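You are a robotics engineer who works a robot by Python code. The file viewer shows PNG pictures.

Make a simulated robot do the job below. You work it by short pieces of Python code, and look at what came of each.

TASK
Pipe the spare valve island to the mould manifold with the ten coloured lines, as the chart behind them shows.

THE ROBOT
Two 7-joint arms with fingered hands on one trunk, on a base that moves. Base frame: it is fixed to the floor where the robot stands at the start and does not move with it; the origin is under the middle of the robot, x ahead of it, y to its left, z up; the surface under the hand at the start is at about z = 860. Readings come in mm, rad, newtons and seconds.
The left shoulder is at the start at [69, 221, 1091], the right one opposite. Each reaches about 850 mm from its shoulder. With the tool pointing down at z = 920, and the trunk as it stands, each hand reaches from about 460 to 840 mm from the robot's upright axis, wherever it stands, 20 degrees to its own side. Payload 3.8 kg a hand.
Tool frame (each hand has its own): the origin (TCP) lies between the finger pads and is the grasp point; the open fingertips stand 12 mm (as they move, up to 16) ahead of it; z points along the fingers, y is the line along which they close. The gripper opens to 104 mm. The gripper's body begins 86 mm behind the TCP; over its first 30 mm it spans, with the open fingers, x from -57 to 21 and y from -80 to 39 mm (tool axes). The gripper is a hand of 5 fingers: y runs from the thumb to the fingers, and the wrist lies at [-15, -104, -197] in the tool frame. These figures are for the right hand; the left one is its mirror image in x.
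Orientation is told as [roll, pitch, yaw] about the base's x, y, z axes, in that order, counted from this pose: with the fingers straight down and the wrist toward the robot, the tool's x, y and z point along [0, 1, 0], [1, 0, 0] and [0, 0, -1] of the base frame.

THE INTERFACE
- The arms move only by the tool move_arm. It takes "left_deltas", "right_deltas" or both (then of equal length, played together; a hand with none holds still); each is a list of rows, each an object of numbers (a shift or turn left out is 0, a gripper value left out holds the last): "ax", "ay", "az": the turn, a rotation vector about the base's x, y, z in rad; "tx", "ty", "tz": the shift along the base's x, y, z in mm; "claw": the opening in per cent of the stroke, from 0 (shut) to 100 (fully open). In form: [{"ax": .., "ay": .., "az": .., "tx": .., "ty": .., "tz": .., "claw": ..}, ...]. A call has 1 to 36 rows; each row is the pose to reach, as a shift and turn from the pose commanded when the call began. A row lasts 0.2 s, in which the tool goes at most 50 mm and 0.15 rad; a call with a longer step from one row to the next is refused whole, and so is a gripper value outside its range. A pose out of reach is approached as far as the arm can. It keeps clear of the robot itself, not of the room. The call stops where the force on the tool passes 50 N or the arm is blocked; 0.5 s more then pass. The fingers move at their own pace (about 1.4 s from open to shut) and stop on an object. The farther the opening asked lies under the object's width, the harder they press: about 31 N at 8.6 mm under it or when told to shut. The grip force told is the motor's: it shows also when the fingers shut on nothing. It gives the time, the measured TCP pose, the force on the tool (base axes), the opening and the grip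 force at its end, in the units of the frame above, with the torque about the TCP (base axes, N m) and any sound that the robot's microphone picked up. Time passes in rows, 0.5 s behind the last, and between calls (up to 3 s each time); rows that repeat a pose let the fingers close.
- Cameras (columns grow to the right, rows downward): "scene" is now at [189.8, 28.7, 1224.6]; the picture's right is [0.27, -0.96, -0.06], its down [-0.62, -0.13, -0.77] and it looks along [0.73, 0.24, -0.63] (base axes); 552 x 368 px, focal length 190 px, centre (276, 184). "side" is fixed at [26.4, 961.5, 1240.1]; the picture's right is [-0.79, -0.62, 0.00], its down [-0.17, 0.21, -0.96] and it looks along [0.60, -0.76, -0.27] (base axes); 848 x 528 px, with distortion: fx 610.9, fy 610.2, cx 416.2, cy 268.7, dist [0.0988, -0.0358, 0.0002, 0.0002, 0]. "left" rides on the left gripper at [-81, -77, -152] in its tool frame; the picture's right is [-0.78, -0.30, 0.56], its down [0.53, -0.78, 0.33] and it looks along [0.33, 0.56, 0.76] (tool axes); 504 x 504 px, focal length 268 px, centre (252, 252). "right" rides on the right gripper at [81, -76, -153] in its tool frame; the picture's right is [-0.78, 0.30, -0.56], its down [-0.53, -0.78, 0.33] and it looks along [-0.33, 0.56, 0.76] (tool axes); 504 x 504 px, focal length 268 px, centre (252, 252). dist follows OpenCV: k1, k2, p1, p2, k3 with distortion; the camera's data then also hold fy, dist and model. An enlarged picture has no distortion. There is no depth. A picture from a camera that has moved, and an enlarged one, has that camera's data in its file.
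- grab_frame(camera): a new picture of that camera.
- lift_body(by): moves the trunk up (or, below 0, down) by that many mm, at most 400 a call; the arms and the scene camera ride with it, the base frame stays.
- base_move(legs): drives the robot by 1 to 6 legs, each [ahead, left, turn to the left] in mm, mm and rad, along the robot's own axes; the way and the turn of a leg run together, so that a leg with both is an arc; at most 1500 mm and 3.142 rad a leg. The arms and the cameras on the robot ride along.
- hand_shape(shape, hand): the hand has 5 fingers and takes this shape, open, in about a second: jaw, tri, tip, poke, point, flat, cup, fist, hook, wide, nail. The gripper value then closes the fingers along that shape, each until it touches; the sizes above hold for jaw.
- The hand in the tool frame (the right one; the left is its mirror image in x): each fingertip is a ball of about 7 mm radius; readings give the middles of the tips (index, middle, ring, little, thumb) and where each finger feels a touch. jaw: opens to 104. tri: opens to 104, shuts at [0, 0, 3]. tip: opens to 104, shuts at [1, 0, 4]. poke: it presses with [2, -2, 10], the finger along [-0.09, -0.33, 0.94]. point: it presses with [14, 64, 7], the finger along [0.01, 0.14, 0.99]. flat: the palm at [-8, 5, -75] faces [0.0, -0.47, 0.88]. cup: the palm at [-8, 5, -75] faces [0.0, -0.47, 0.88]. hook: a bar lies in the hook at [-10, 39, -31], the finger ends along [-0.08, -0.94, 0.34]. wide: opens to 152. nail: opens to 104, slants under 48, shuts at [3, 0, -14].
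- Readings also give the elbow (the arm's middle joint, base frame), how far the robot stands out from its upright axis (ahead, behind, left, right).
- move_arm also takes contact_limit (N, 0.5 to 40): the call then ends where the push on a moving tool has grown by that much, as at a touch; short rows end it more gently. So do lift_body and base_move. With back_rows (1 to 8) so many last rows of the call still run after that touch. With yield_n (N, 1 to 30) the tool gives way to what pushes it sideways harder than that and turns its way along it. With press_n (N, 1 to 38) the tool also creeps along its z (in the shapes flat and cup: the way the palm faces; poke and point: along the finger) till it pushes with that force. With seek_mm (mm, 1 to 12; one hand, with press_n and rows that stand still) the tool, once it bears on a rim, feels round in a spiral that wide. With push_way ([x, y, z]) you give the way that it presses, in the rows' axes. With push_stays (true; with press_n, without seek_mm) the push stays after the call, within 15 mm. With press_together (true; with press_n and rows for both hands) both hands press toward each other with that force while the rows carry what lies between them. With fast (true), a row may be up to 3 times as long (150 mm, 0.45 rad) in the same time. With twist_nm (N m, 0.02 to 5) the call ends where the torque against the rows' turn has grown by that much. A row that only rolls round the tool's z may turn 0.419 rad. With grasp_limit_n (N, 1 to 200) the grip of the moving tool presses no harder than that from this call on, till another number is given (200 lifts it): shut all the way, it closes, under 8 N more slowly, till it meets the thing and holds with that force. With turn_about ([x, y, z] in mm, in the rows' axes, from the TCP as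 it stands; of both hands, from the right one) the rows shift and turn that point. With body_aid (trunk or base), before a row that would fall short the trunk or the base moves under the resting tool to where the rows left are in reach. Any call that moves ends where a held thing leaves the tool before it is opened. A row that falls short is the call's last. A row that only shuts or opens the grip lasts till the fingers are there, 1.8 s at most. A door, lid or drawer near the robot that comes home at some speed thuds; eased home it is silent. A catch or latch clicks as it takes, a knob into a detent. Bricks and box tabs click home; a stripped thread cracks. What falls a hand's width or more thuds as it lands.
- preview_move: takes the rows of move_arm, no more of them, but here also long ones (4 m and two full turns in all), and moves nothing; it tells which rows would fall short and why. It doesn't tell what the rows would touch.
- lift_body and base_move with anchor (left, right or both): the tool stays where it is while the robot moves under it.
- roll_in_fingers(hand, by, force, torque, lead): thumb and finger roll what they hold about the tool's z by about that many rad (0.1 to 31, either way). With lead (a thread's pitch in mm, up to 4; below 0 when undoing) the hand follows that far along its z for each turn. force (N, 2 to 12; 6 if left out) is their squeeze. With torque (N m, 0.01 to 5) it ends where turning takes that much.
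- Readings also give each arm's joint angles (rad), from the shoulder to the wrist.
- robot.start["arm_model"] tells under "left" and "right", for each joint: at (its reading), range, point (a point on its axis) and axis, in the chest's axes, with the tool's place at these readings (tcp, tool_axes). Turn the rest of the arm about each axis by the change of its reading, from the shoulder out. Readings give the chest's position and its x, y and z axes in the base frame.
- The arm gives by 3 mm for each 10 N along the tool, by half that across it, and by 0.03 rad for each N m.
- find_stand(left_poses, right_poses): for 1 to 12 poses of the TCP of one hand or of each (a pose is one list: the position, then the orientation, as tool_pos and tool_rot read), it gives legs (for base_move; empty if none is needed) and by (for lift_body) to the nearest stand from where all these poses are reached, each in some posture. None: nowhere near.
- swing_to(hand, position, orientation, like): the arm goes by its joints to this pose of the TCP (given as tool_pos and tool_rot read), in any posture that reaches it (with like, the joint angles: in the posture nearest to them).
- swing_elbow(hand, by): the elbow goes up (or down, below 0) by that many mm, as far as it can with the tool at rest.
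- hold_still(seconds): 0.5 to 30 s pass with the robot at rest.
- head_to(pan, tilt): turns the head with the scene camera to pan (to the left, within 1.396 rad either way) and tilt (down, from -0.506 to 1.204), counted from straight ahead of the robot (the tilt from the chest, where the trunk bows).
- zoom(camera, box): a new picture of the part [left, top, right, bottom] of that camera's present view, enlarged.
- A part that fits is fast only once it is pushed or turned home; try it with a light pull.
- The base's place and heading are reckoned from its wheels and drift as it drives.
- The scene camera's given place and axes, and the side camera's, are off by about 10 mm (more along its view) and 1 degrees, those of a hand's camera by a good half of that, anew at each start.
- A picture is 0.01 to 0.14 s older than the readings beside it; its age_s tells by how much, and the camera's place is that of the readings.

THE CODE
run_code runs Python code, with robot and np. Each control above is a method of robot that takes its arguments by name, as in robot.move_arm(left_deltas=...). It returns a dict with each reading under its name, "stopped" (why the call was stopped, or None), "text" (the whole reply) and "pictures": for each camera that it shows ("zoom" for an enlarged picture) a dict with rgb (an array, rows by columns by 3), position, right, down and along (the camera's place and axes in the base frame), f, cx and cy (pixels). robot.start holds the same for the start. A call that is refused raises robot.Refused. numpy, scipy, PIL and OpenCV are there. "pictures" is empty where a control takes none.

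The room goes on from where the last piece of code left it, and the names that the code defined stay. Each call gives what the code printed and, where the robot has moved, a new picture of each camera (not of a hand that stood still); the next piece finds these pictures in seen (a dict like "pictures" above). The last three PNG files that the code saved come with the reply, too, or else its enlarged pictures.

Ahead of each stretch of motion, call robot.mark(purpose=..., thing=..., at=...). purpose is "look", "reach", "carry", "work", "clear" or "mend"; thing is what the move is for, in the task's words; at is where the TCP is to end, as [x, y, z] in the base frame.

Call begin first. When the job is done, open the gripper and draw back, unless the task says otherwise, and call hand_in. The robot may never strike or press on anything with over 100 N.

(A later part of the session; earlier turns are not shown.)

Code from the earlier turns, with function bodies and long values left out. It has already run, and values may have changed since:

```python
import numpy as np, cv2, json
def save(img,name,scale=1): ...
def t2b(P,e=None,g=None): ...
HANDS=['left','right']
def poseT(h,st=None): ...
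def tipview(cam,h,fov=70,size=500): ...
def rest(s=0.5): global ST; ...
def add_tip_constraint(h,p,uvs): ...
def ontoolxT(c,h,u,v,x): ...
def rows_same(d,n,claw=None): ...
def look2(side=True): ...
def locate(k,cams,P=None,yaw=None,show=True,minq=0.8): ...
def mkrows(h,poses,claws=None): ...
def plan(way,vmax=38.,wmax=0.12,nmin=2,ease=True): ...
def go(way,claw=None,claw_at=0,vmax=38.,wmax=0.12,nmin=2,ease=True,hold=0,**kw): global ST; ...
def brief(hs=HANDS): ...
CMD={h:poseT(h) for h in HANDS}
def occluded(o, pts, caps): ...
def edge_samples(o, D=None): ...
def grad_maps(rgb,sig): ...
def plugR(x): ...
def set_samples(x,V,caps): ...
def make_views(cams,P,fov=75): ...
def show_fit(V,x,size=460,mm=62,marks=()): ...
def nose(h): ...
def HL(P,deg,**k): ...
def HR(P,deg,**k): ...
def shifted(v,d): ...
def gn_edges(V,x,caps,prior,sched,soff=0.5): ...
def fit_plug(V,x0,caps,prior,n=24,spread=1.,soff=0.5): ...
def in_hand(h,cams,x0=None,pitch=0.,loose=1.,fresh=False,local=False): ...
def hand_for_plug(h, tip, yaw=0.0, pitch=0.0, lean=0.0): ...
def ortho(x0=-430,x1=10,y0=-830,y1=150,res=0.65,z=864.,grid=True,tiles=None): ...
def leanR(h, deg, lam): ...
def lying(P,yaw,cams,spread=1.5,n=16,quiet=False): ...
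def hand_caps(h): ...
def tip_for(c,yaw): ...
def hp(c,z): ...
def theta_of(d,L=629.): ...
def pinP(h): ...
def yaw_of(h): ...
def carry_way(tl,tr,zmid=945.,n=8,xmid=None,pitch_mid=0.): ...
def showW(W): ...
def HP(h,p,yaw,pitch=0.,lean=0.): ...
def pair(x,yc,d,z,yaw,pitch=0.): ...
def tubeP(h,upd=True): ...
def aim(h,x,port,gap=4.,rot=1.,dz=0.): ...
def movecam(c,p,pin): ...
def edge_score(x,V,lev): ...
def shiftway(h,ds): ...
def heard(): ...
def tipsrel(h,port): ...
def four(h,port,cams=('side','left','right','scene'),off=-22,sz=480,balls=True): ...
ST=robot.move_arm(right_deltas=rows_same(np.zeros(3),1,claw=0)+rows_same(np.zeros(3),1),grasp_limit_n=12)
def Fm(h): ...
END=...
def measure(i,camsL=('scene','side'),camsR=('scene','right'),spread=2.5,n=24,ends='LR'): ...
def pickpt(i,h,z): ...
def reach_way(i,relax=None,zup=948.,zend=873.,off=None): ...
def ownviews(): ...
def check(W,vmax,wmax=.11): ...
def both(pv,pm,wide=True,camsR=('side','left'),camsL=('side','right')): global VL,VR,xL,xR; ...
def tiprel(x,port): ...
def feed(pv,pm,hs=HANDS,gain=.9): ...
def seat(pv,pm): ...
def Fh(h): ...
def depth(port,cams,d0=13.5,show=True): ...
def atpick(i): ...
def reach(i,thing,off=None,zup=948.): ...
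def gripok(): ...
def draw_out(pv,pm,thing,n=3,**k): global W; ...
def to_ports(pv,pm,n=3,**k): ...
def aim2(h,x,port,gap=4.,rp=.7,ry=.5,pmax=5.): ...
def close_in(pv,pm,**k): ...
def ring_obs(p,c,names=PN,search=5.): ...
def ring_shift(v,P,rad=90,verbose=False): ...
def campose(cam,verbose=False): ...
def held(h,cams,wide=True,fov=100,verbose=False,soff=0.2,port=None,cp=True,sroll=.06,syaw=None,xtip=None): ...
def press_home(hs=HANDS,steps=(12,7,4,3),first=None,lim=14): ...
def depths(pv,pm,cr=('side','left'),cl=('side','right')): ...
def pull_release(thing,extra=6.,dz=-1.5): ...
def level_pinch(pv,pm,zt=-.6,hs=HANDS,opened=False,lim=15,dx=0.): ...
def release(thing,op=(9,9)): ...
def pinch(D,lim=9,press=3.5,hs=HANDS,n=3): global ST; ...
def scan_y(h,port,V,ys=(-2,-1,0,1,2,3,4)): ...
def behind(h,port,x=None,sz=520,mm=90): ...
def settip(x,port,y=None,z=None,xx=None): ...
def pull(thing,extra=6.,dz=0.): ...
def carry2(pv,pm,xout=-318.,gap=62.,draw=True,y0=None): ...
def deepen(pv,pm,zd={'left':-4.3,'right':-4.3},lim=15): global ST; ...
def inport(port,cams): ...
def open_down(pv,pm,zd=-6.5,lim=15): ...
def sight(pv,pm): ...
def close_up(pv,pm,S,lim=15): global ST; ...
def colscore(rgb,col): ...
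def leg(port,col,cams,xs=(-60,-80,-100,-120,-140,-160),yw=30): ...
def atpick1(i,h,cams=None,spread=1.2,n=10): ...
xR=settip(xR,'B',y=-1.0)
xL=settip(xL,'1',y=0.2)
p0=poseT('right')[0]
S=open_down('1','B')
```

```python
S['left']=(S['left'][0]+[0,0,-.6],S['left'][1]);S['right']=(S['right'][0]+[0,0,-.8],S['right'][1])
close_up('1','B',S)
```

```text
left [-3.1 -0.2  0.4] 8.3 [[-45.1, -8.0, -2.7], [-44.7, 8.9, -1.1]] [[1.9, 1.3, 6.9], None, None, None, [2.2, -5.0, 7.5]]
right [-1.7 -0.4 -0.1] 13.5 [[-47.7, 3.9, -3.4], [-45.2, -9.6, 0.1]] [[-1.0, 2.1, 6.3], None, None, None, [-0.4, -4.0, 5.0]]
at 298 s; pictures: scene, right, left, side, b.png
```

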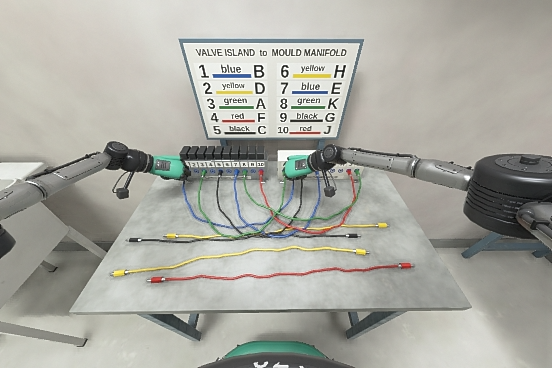

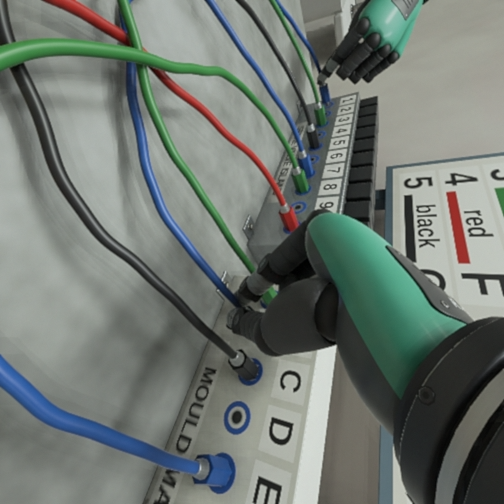

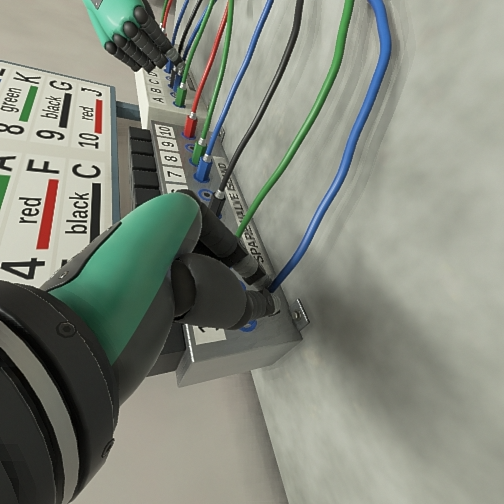

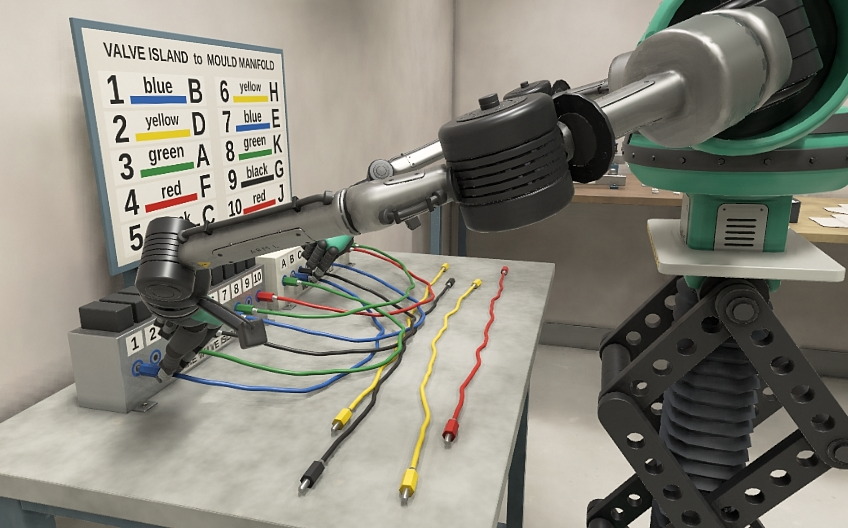

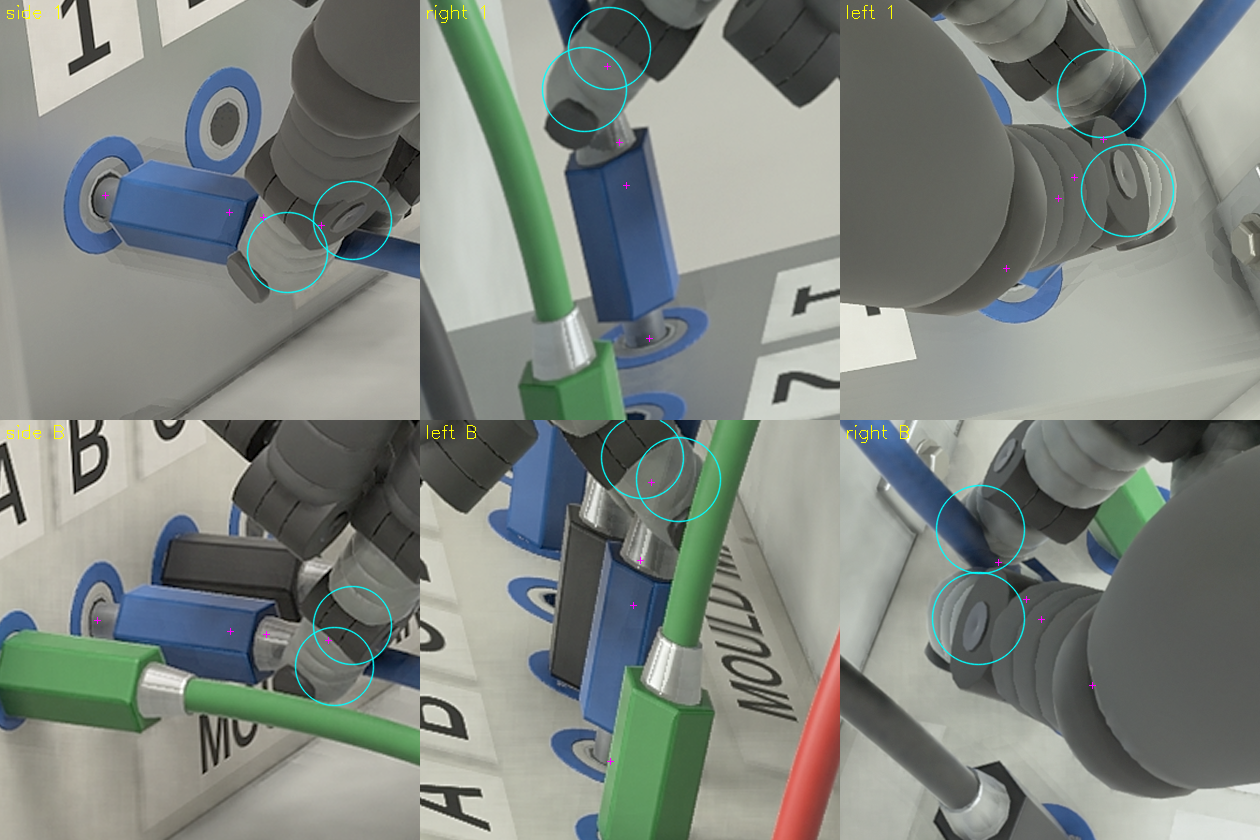

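```python
sn=press_home(first={'left':(-.3,1.8),'right':(1.6,1.6)},lim=15,steps=(11,8,4,3))
print(sn);depths('1','B')
```

```text
0 []  | left F [-12.3  -1.3  -0.5] x -39.6 gf 6.6 tips [-0.9  6.   5.7] [ -0.3 -11.4   4.8] | right F [-17.2  -1.1   0.3] x -41.5 gf 14.6 tips [1.  6.8 5.6] [ 0.  -9.4  3.5]
1 ['heard: snap']  | left F [-18.9  -1.6   1.3] x -33.4 gf 11.4 tips [-2.5  6.8  4.7] [ -1.  -10.3   6. ]
1
1 depth [14.1  0.1 -0. ] ypr [0.6 0.3 1.1] 40 [('side', (2, [0.1, -0.1])), ('right', (2, [0.0, 0.0]))]
B depth [11.9 -0.4 -0. ] ypr [-2.1 -1.1  6.2] 70 [('side', (4, [0.1, -0.2])), ('left', (5, [0.1, 0.0]))]
at 301 s; pictures: scene, right, left, side, b.png
```

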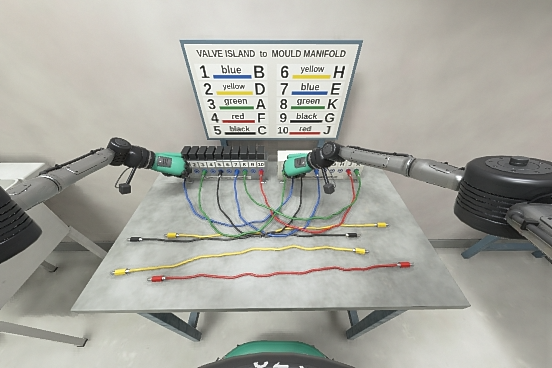

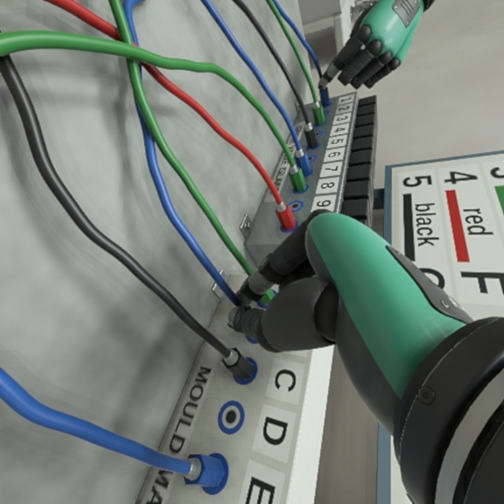

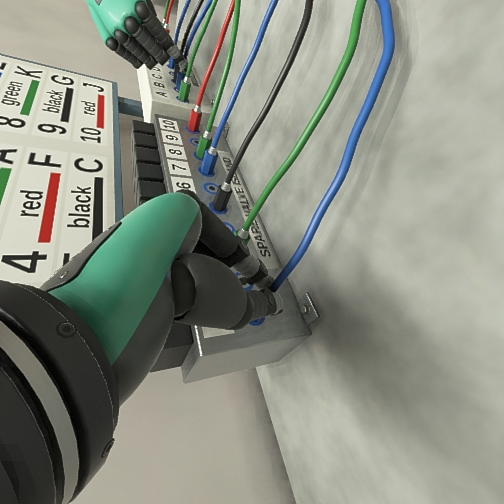

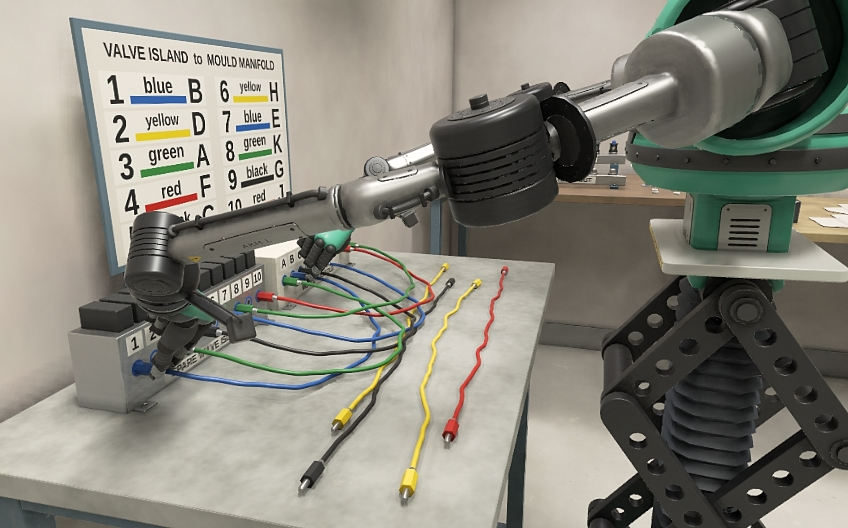

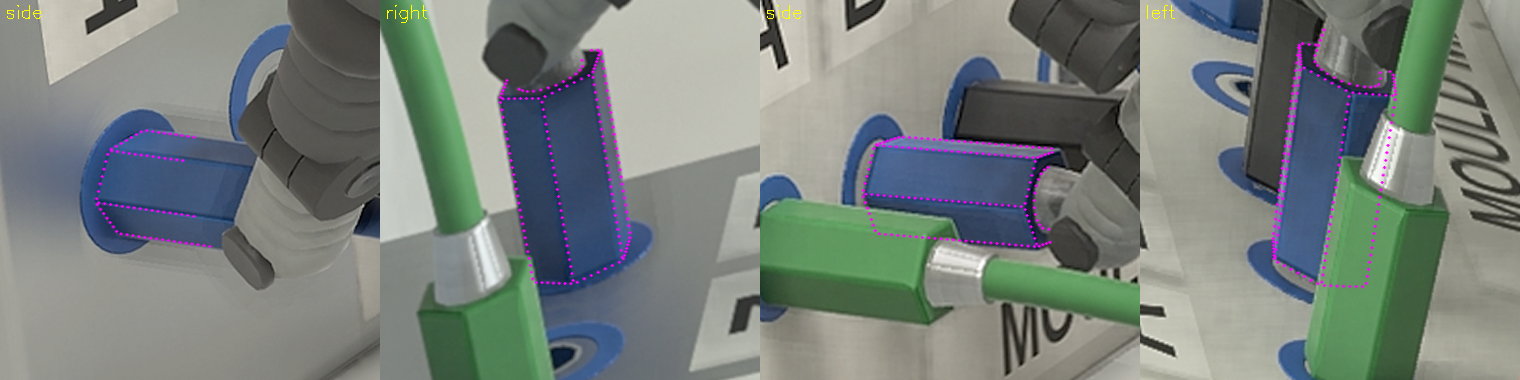

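```python
print(Fh('left'),Fh('right'))
go({**shiftway('right',[(4.5,-1.2,-.2)]),**shiftway('left',[(-3,-.9,.3)])},vmax=2.5,ease=False,grasp_limit_n=15)
print(heard(),[np.round(Fh(h),1) for h in HANDS],ST['right_gripper_force'])
depths('1','B')
```

```text
[-18.85911545  -1.6443128    1.3       ] [-12.78875453  -1.25608822  -1.8       ]
['heard: snap'] [array([-11.6,   0.3,  -1.4]), array([-17.9,  -2.1,  -0.6])] 14.9
1 depth [14.1  0.1 -0.1] ypr [0.6 0.1 1.1] 44 [('side', (2, [0.1, -0.1])), ('right', (2, [0.0, -0.0]))]
B depth [13.8 -0.1  0.1] ypr [-0.3  0.2  6.6] 33 [('side', (4, [0.1, -0.1])), ('left', (5, [-0.0, -0.0]))]
at 302 s; pictures: scene, side, b.png
```

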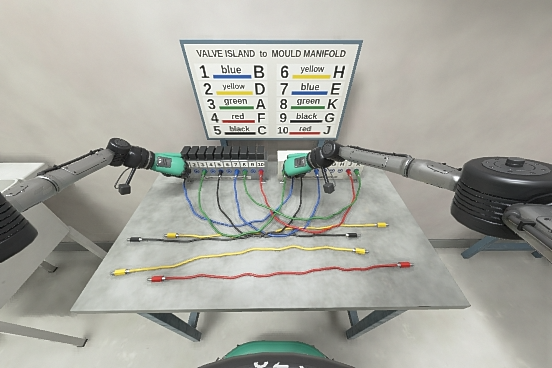

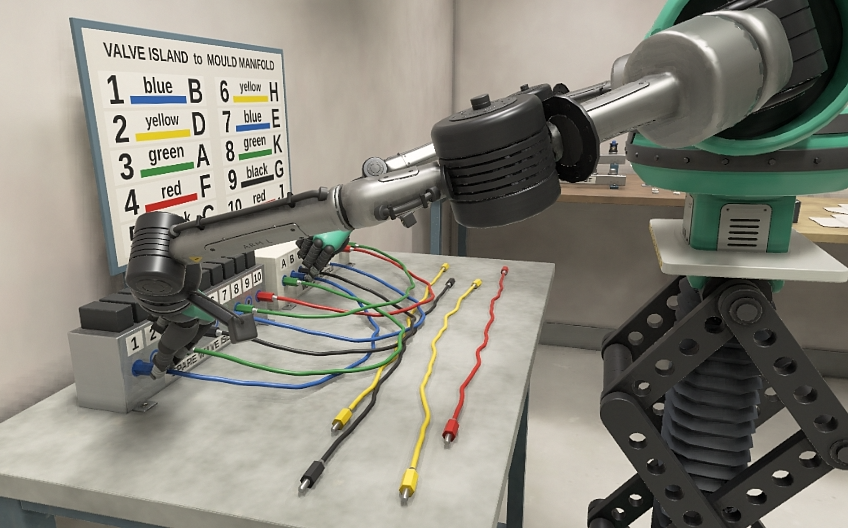

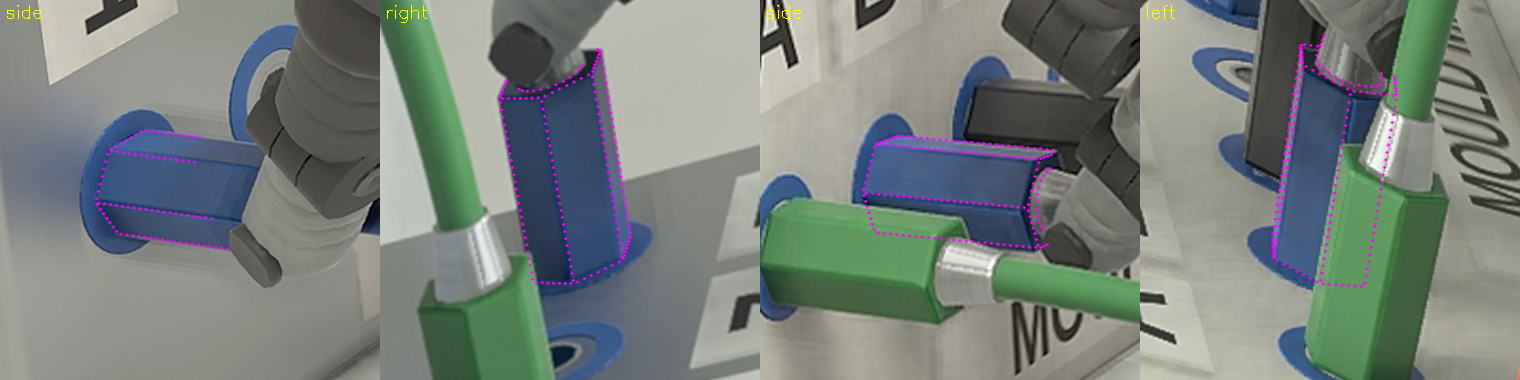

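```python
f=pull('blue line at 1 and B',extra=10.5)
depths('1','B')
save(ortho(),'a.png')
```

```text
pull [array([7.5, 1.3, 1.6]), array([ 9.5, -2.1, -1. ])] [16.1, 14.5] []
1 depth [13.9  0.3  0.2] ypr [2.5 1.6 1.2] 53 [('side', (2, [0.1, -0.1])), ('right', (2, [0.0, 0.0]))]
B depth [13.4 -0.5  0. ] ypr [-2.8 -0.   5.9] 53 [('side', (4, [0.1, -0.2])), ('left', (5, [0.1, -0.0]))]
at 303 s; pictures: scene, right, left, side, b.png, a.png
```

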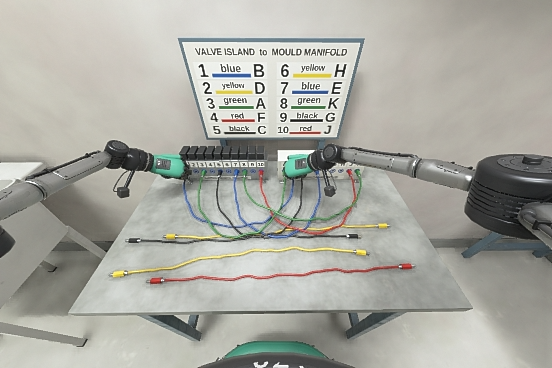

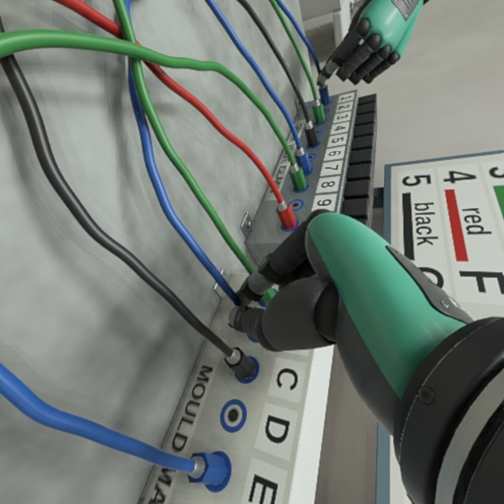

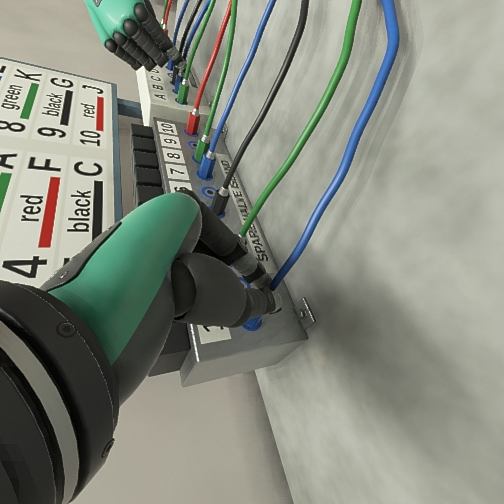

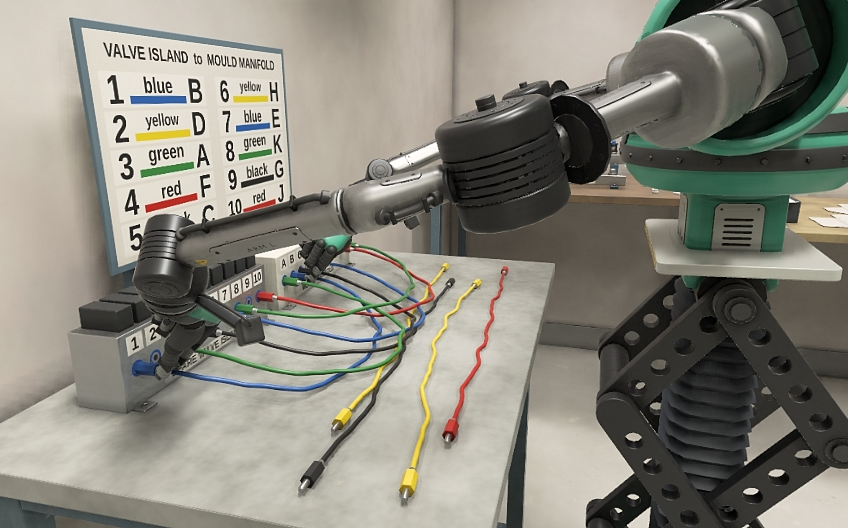

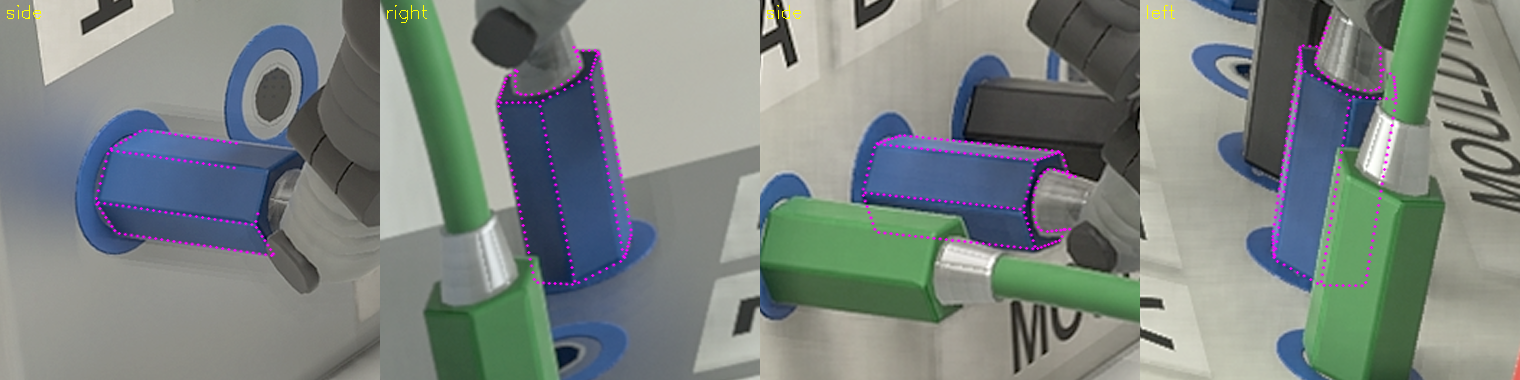

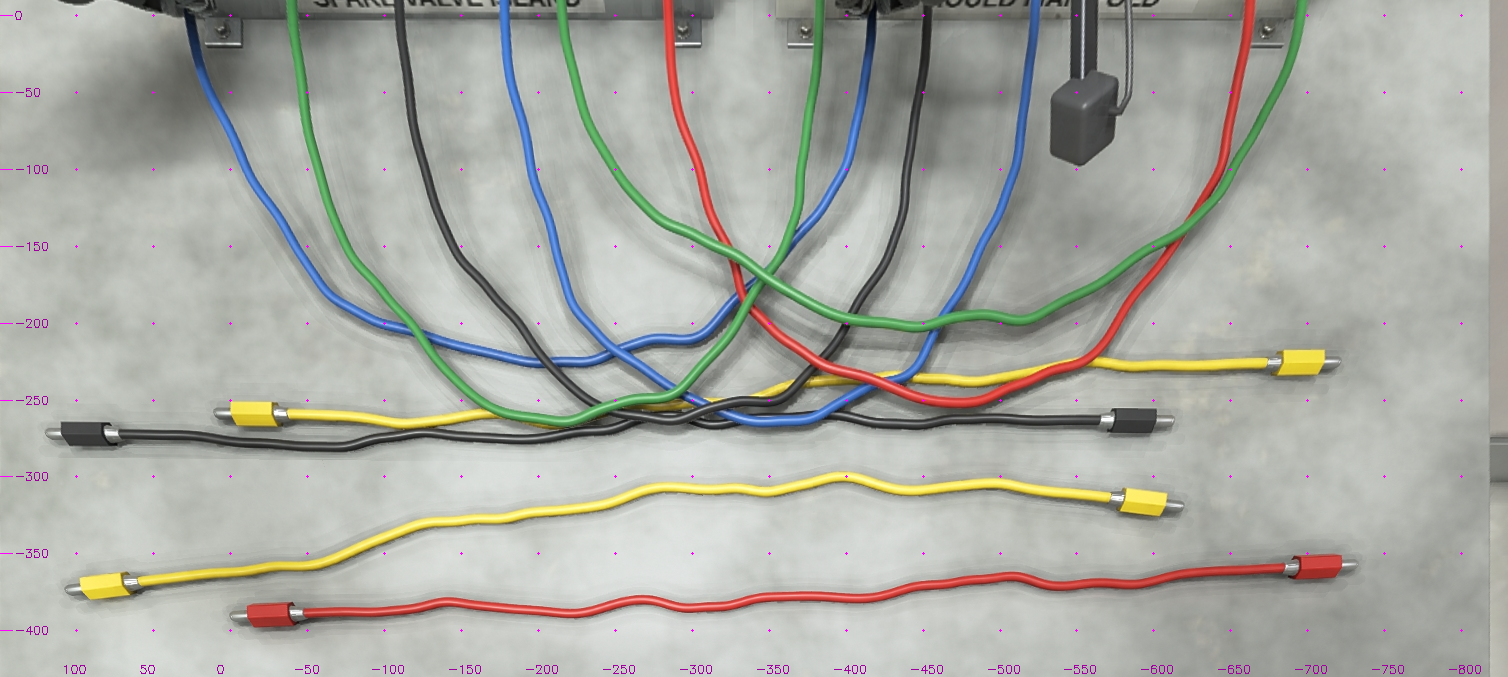

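```python
END[7,'L']=(-273,90,90);END[7,'R']=(-265,-582,-90)
END[6,'L']=(-260,-18,89)
save(measure(7,camsR=('scene','side')),'b.png')
W=reach_way(7);showW(W);check({h:W[h][1:] for h in W},[16,40,40,12],.13)
```

```text
lying [-273.8   89.5  867.1] [89.8 -0.3  0.5] 94 [-0.1 -0.  -0.1 -0.4]
lying [-264.8 -583.9  867.1] [-90.4   0.2   1.6] 94 [-0.1 -0.2  0.2 -0.3]
left [([-44.0, -2.0, 912.0], 0), ([-52.0, -2.0, 938.0], 0), ([-159.0, 34.0, 948.0], 44), ([-274.0, 69.0, 903.0], 89), ([-274.0, 69.0, 873.0], 89)]
right [([-46.0, -410.0, 911.0], 0), ([-54.0, -410.0, 938.0], 0), ([-155.0, -487.0, 948.0], -45), ([-265.0, -563.0, 903.0], -90), ([-265.0, -563.0, 873.0], -90)]
21 rows
every row is in reach
at 303 s; pictures: scene, side, b.png
```

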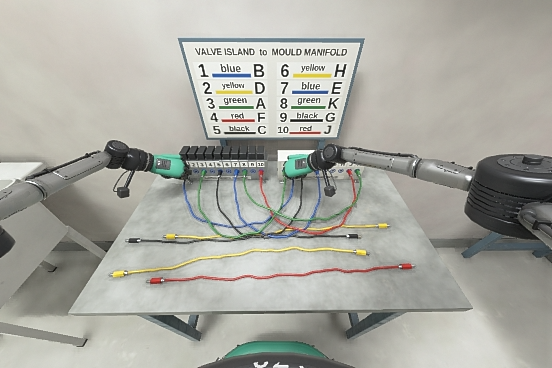

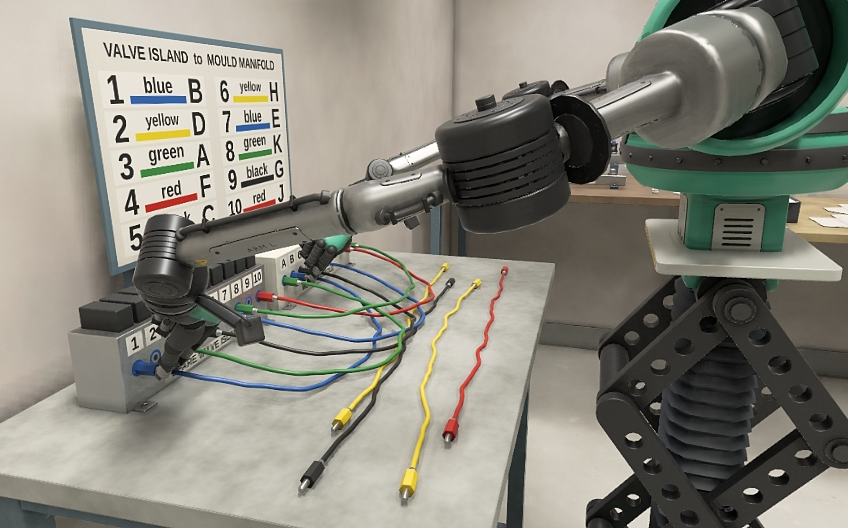

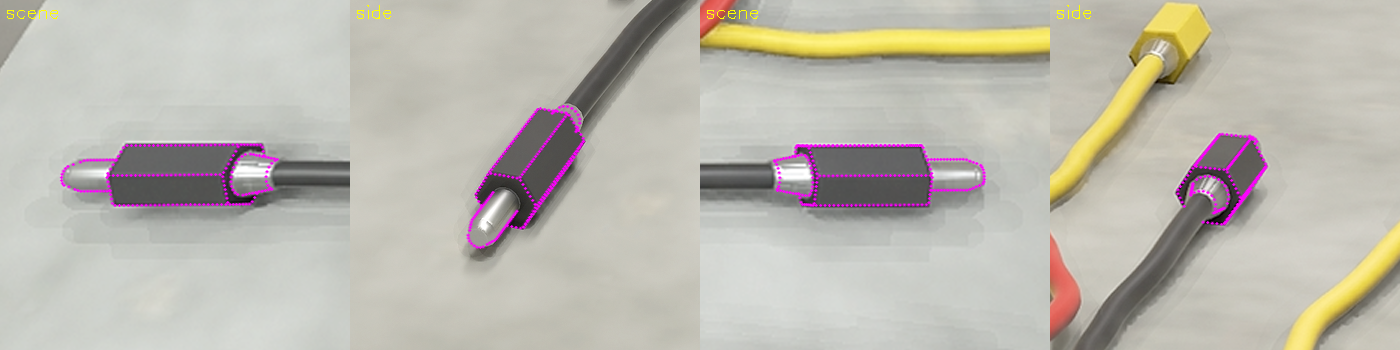

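```python
release('blue line at 1 and B')
D=reach(7,'black line for 9 and G')
```

```text
t 309.2 stopped None []
  left pinch [-273.8   66.6  873.1] err [ 0.1 -2.4  0.2] F [ 0.1  0.1 -0.5] w 9.0 gf 0.0 tips [-0.2 11.9  4.3] [ -0.7 -12.6   2.8] q [ 1.06  1.36 -1.72  2.08  0.14 -1.2   1.09]
  right pinch [-264.7 -561.5  873.2] err [-0.1  1.9  0.3] F [ 0.9 -0.6 -0.8] w 9.2 gf 0.1 tips [ 1.2 12.3  3.7] [  0.4 -12.9   4. ] q [ 1.12  0.79 -1.76  2.    0.24 -1.65  1.21]
lying [-273.2   89.2  867.2] [90.2 -0.1  0.8] 70 [-0.4 -0.1  0.2 -0.2]
left to go [0.4 2.2] z 873.1 seen shift [ 0.6 -0.3]
lying [-265.9 -581.8  866.8] [-94.3   0.3  -0.4] 21 [-0.1 -0. ]
right to go [-0.8 -0.9] z 873.2 seen shift [-1.1  2.1]
at 309 s; pictures: scene, right, left, side, a.png
```

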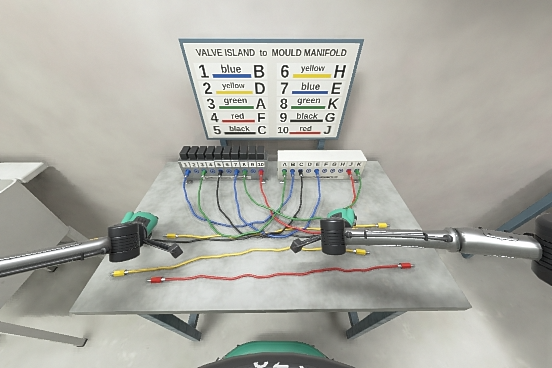

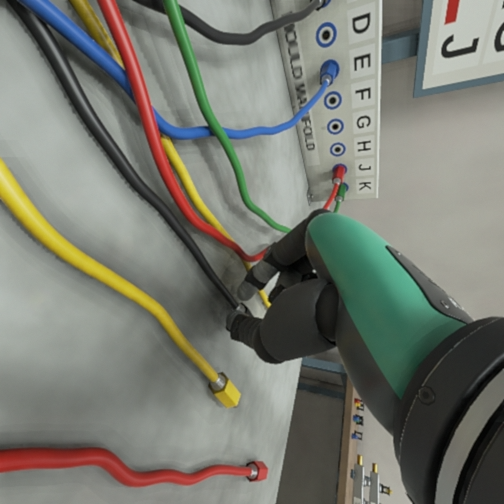

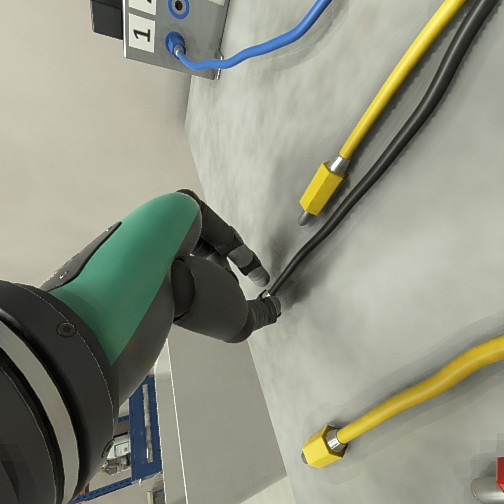

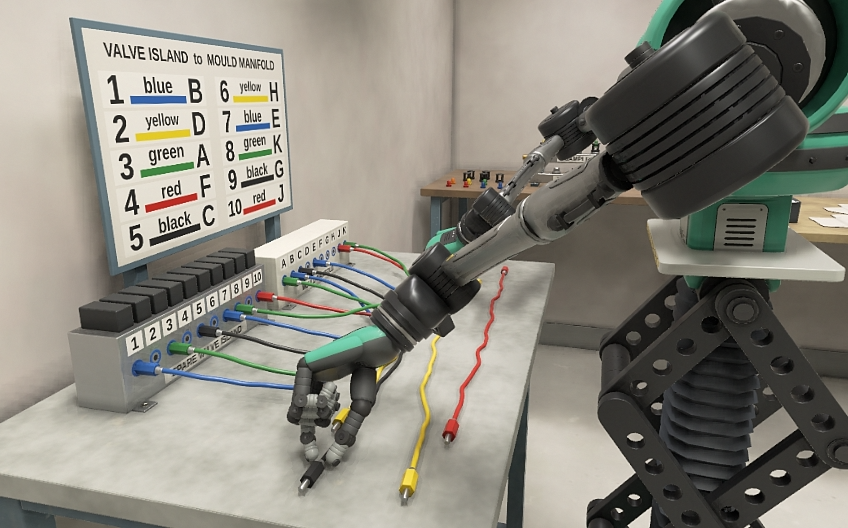

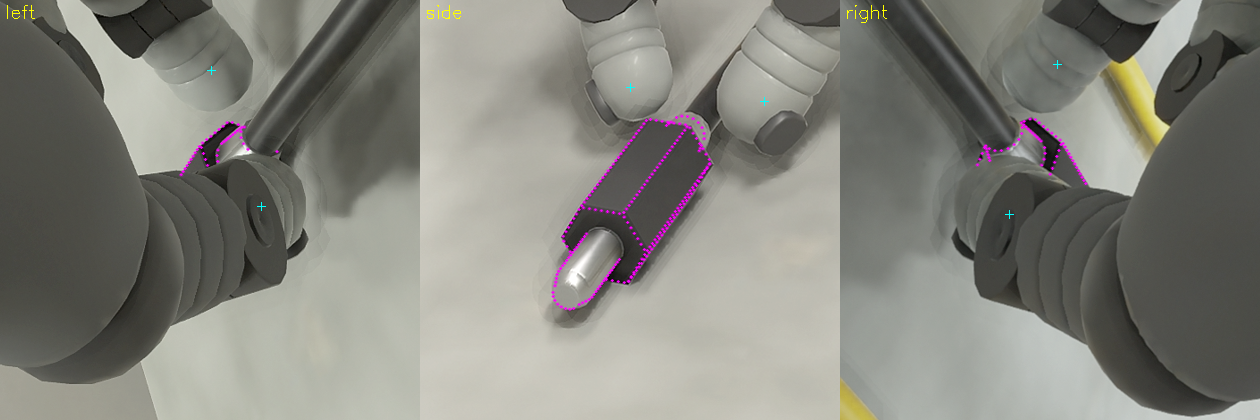

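```python
pinch(D,press=4.)
if gripok(): draw_out('9','G','black line to ports 9 and G')
```

```text
t 311.4 stopped None ['left_mean force: [0.6, 0.21, 3.76]', 'left_touch: [[-1.6, 5.4, 8.1], -, -, -, [0.2, -3.8, 6.0]]', 'right_mean force: [0.72, 0.85, 4.91]', 'right_touch: [[2.4, 7.1, 9.1], -, -, -, [0.9, -3.8, 5.6]]']
  left pinch [-272.3   68.5  869.6] err [0. 0. 0.] F [ 1.4 -0.6  3.9] w 0.0 gf 8.8 tips [-1.4  8.9  5.3] [-0.4 -9.   4. ] q [ 1.05  1.35 -1.72  2.06  0.13 -1.19  1.1 ]
  right pinch [-265.7 -563.3  868.7] err [0. 0. 0.] F [ 1.6 -0.9  5.4] w 0.4 gf 9.2 tips [0.9 7.  5.8] [ 0.4 -9.8  2.1] q [ 1.12  0.79 -1.77  2.    0.23 -1.64  1.22]
t 313.9 stopped None ['left_touch: [[-0.4, 3.5, 5.8], -, -, -, [0.5, -3.2, 7.1]]', 'right_touch: [[0.9, 2.0, 5.6], -, -, -, [-0.1, -4.1, 6.4]]']
  left pinch [-319.5  -19.7  964.7] err [-1.5  0.4 -0.3] F [ 0.1 -0.   0. ] w 0.0 gf 3.7 tips [-1.4  8.9  5.3] [-0.4 -9.   4. ] q [ 1.09  1.49 -1.62  2.51  0.19 -1.35  0.9 ]
  right pinch [-317.4 -612.2  963.8] err [ 0.7  2.  -1.2] F [-1.1  0.4 -0.6] w 1.9 gf 3.6 tips [0.9 7.  5.8] [ 0.4 -9.8  2.1] q [ 1.22  1.27 -1.73  2.48  0.22 -1.5   0.94]
at 314 s; pictures: scene, right, left, side, a.png
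```

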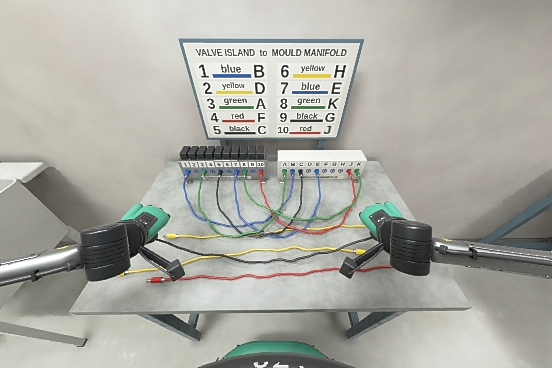

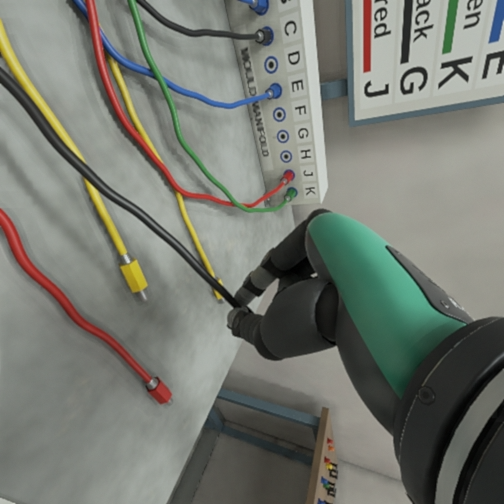

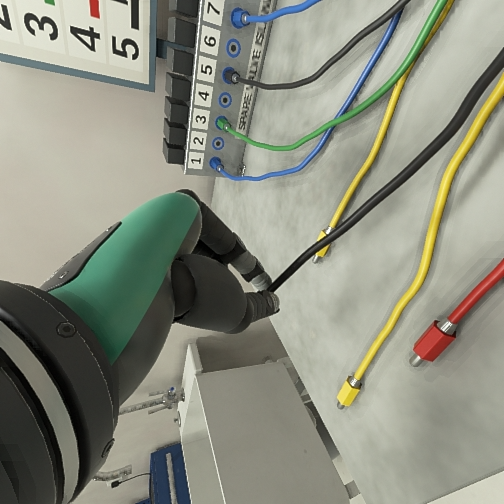

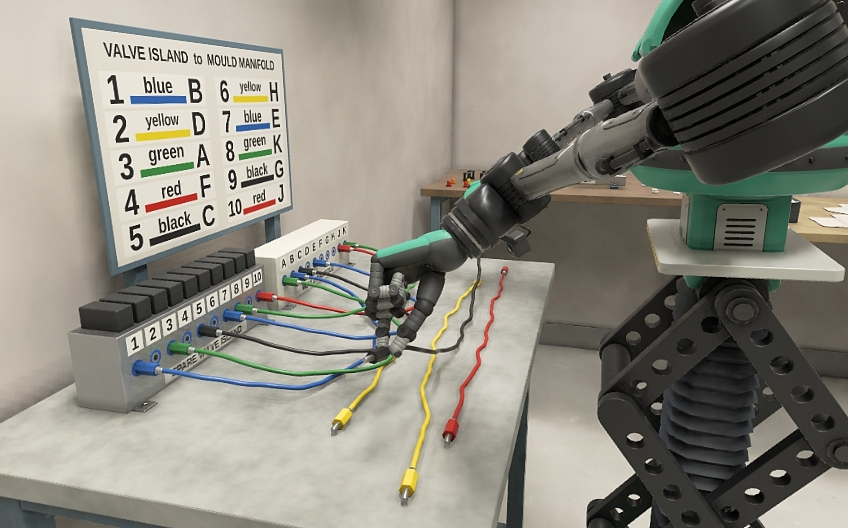

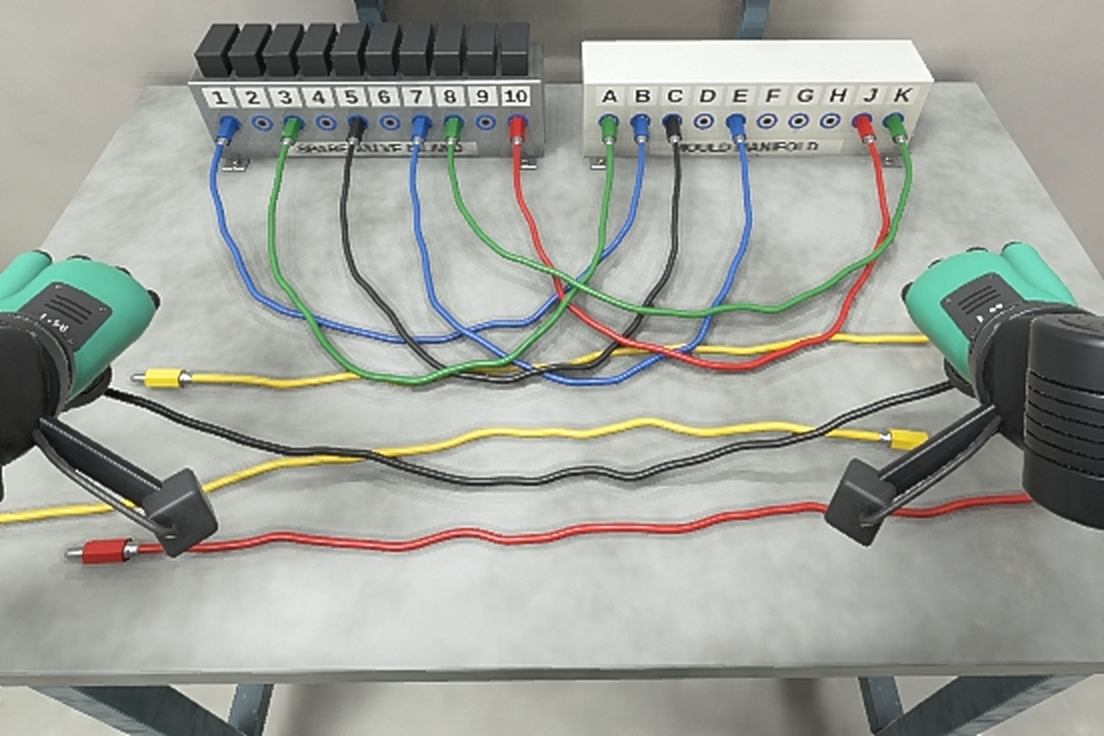

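```python
to_ports('9','G')
```

```text
t 317.7 stopped None ['left_touch: [[-2.2, 2.6, 7.3], -, -, -, [-0.9, -4.6, 7.0]]', 'right_touch: [[0.5, 2.4, 6.3], -, -, -, [1.7, -4.1, 5.9]]']
  left pinch [ -62.7 -252.6  911.8] err [-0.7  3.1 -0.9] F [ 0.1 -0.6 -0.4] w 0.0 gf 3.9 tips [-1.6  8.3  5.5] [ 0.  -9.7  3.5] q [ 1.37  0.64 -1.76  1.31  1.86 -0.4  -1.35]
  right pinch [ -62.8 -569.9  909.7] err [-0.8  1.4 -3. ] F [-0.5 -0.2 -0.4] w 0.0 gf 4.1 tips [0.6 7.4 4.9] [ 0.4 -9.8  2.1] q [ 1.27  0.82 -1.6   1.19  2.21 -0.62 -1.89]
left tip [-14.9   1.6  -1.3] ypr [-1.   2.8  3.7] tube [-62.4   3.8  -3.7] ->c [20.6 -1.4  0.2] hand y/p [ 0.3 -1.4] [74, 74, 74, 73, 62] off [ 0.1 -0.   0.   0.1] [('side', (6, [0.1, -0.3])), ('right', (3, [0.0, 0.0]))]
right tip [-13.6  -1.2  -0.1] ypr [-0.1  2.9 -1.9] tube [-62.6  -1.1  -3.8] ->c [22.2 -0.   1.2] hand y/p [-0.1 -1.4] [22, 19, 14, 11, 11] off [-0.   0.  -0.1 -0. ] [('side', (2, [0.1, -0.0])), ('left', (5, [-0.0, 0.0]))]
at 318 s; pictures: scene, right, left, side, a.png
```

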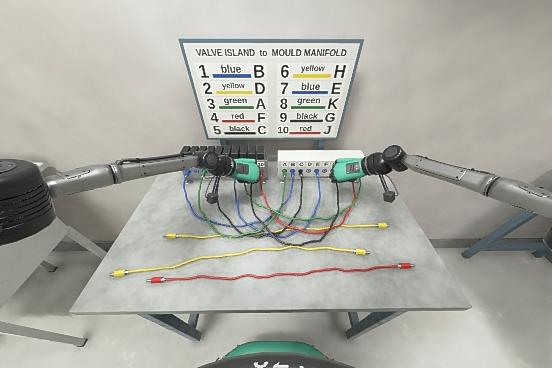

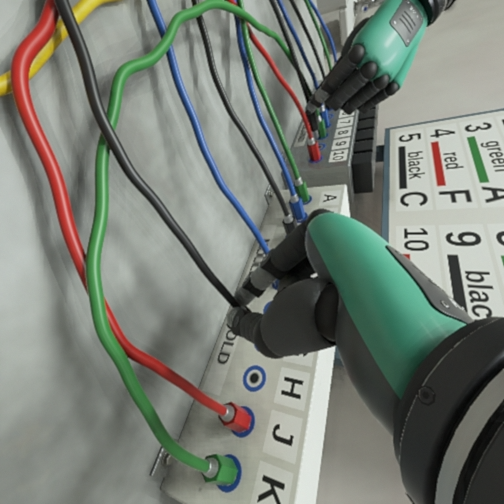

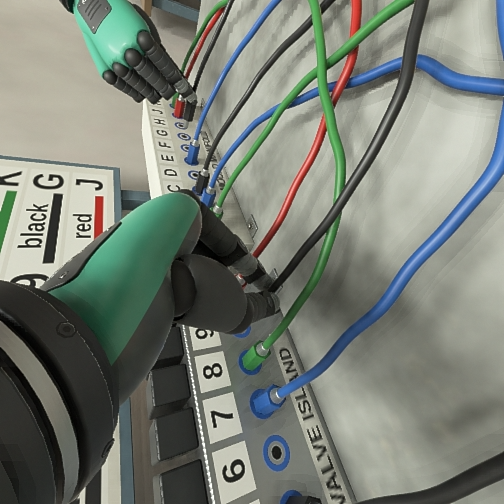

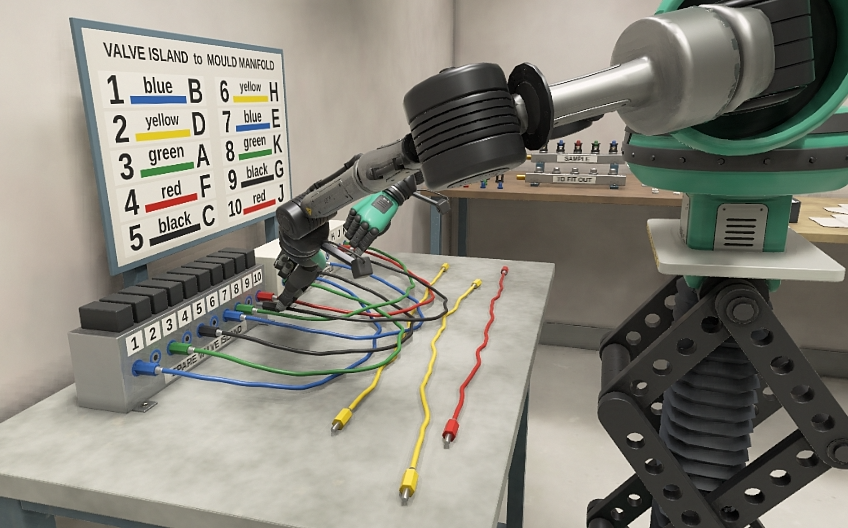

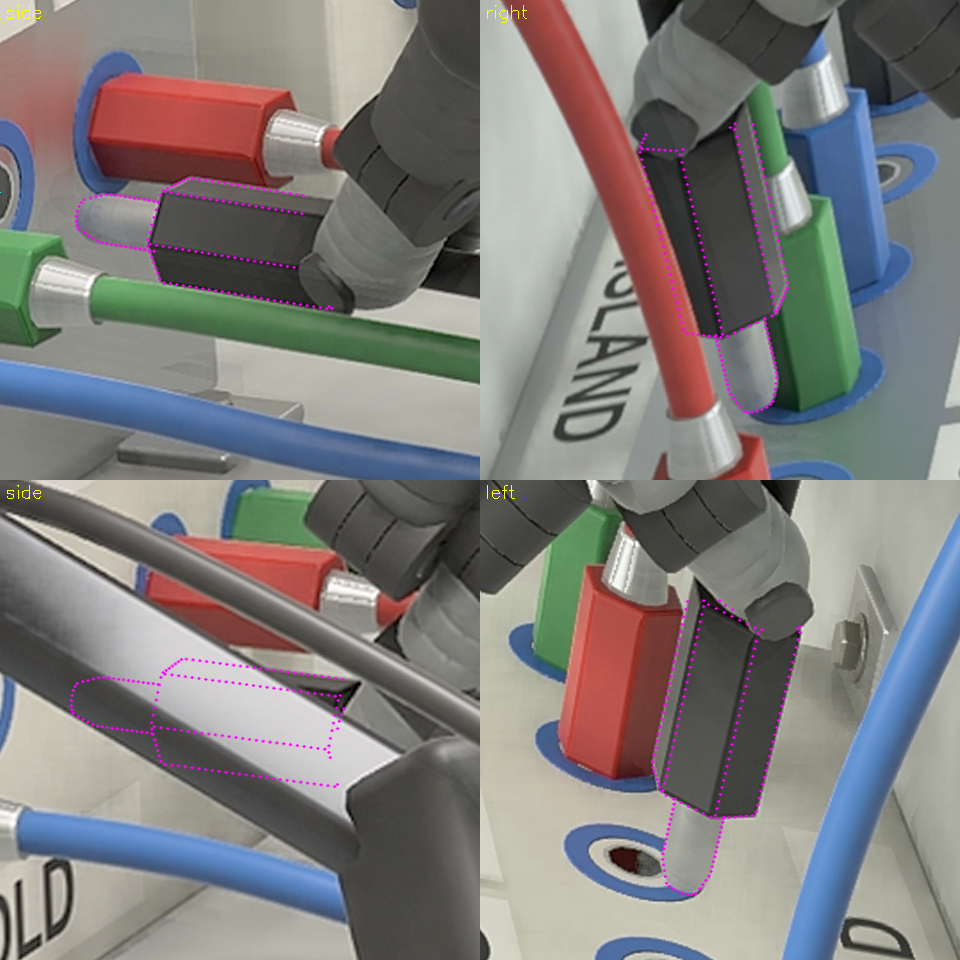

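```python
close_in('9','G',camsR=('left',))
save(np.hstack([behind('left','9'),behind('right','G')]),'b.png')
```

```text
t 318.7 stopped None ['left_touch: [[-2.4, 3.2, 7.1], -, -, -, [-0.8, -4.0, 6.3]]', 'right_touch: [[1.1, 1.8, 6.7], -, -, -, [0.6, -3.7, 6.0]]']
  left pinch [ -52.1 -256.2  914.1] err [-1.1  1.1 -1.2] F [ 0.4 -0.2  0.1] w 0.0 gf 4.5 tips [-1.6  8.3  5.5] [ 0.3 -9.4  3.1] q [ 1.35  0.59 -1.71  1.22  1.92 -0.48 -1.4 ]
  right pinch [ -51.7 -570.4  914.9] err [ 0.7 -0.2  0.7] F [-0.   0.4 -0.7] w 0.0 gf 4.5 tips [0.6 7.4 4.9] [ 0.4 -9.8  2.1] q [ 1.28  0.77 -1.59  1.1   2.22 -0.68 -1.88]
left tip [-4.  -1.1  0.3] ypr [-0.8  1.4  3.6] tube [-50.9   0.7  -1.5] ->c [19.9 -1.   0.7] hand y/p [ 0.2 -3.1] [65, 65, 65, 59, 52] off [ 0.1 -0.   0.   0. ] [('side', (5, [0.1, -0.3])), ('right', (1, [0.0, 0.0]))]
right tip [-4.8  0.9  1. ] ypr [-0.1  1.5 -1.3] tube [-51.    0.9   1.4] ->c [19.2  0.1 -1.6] hand y/p [-0.1 -3.3] [36, 33, 33, 28, 27] off [0. 0.] [('left', (5, [-0.0, 0.0]))]
at 319 s; pictures: scene, right, left, side, a.png, b.png
```

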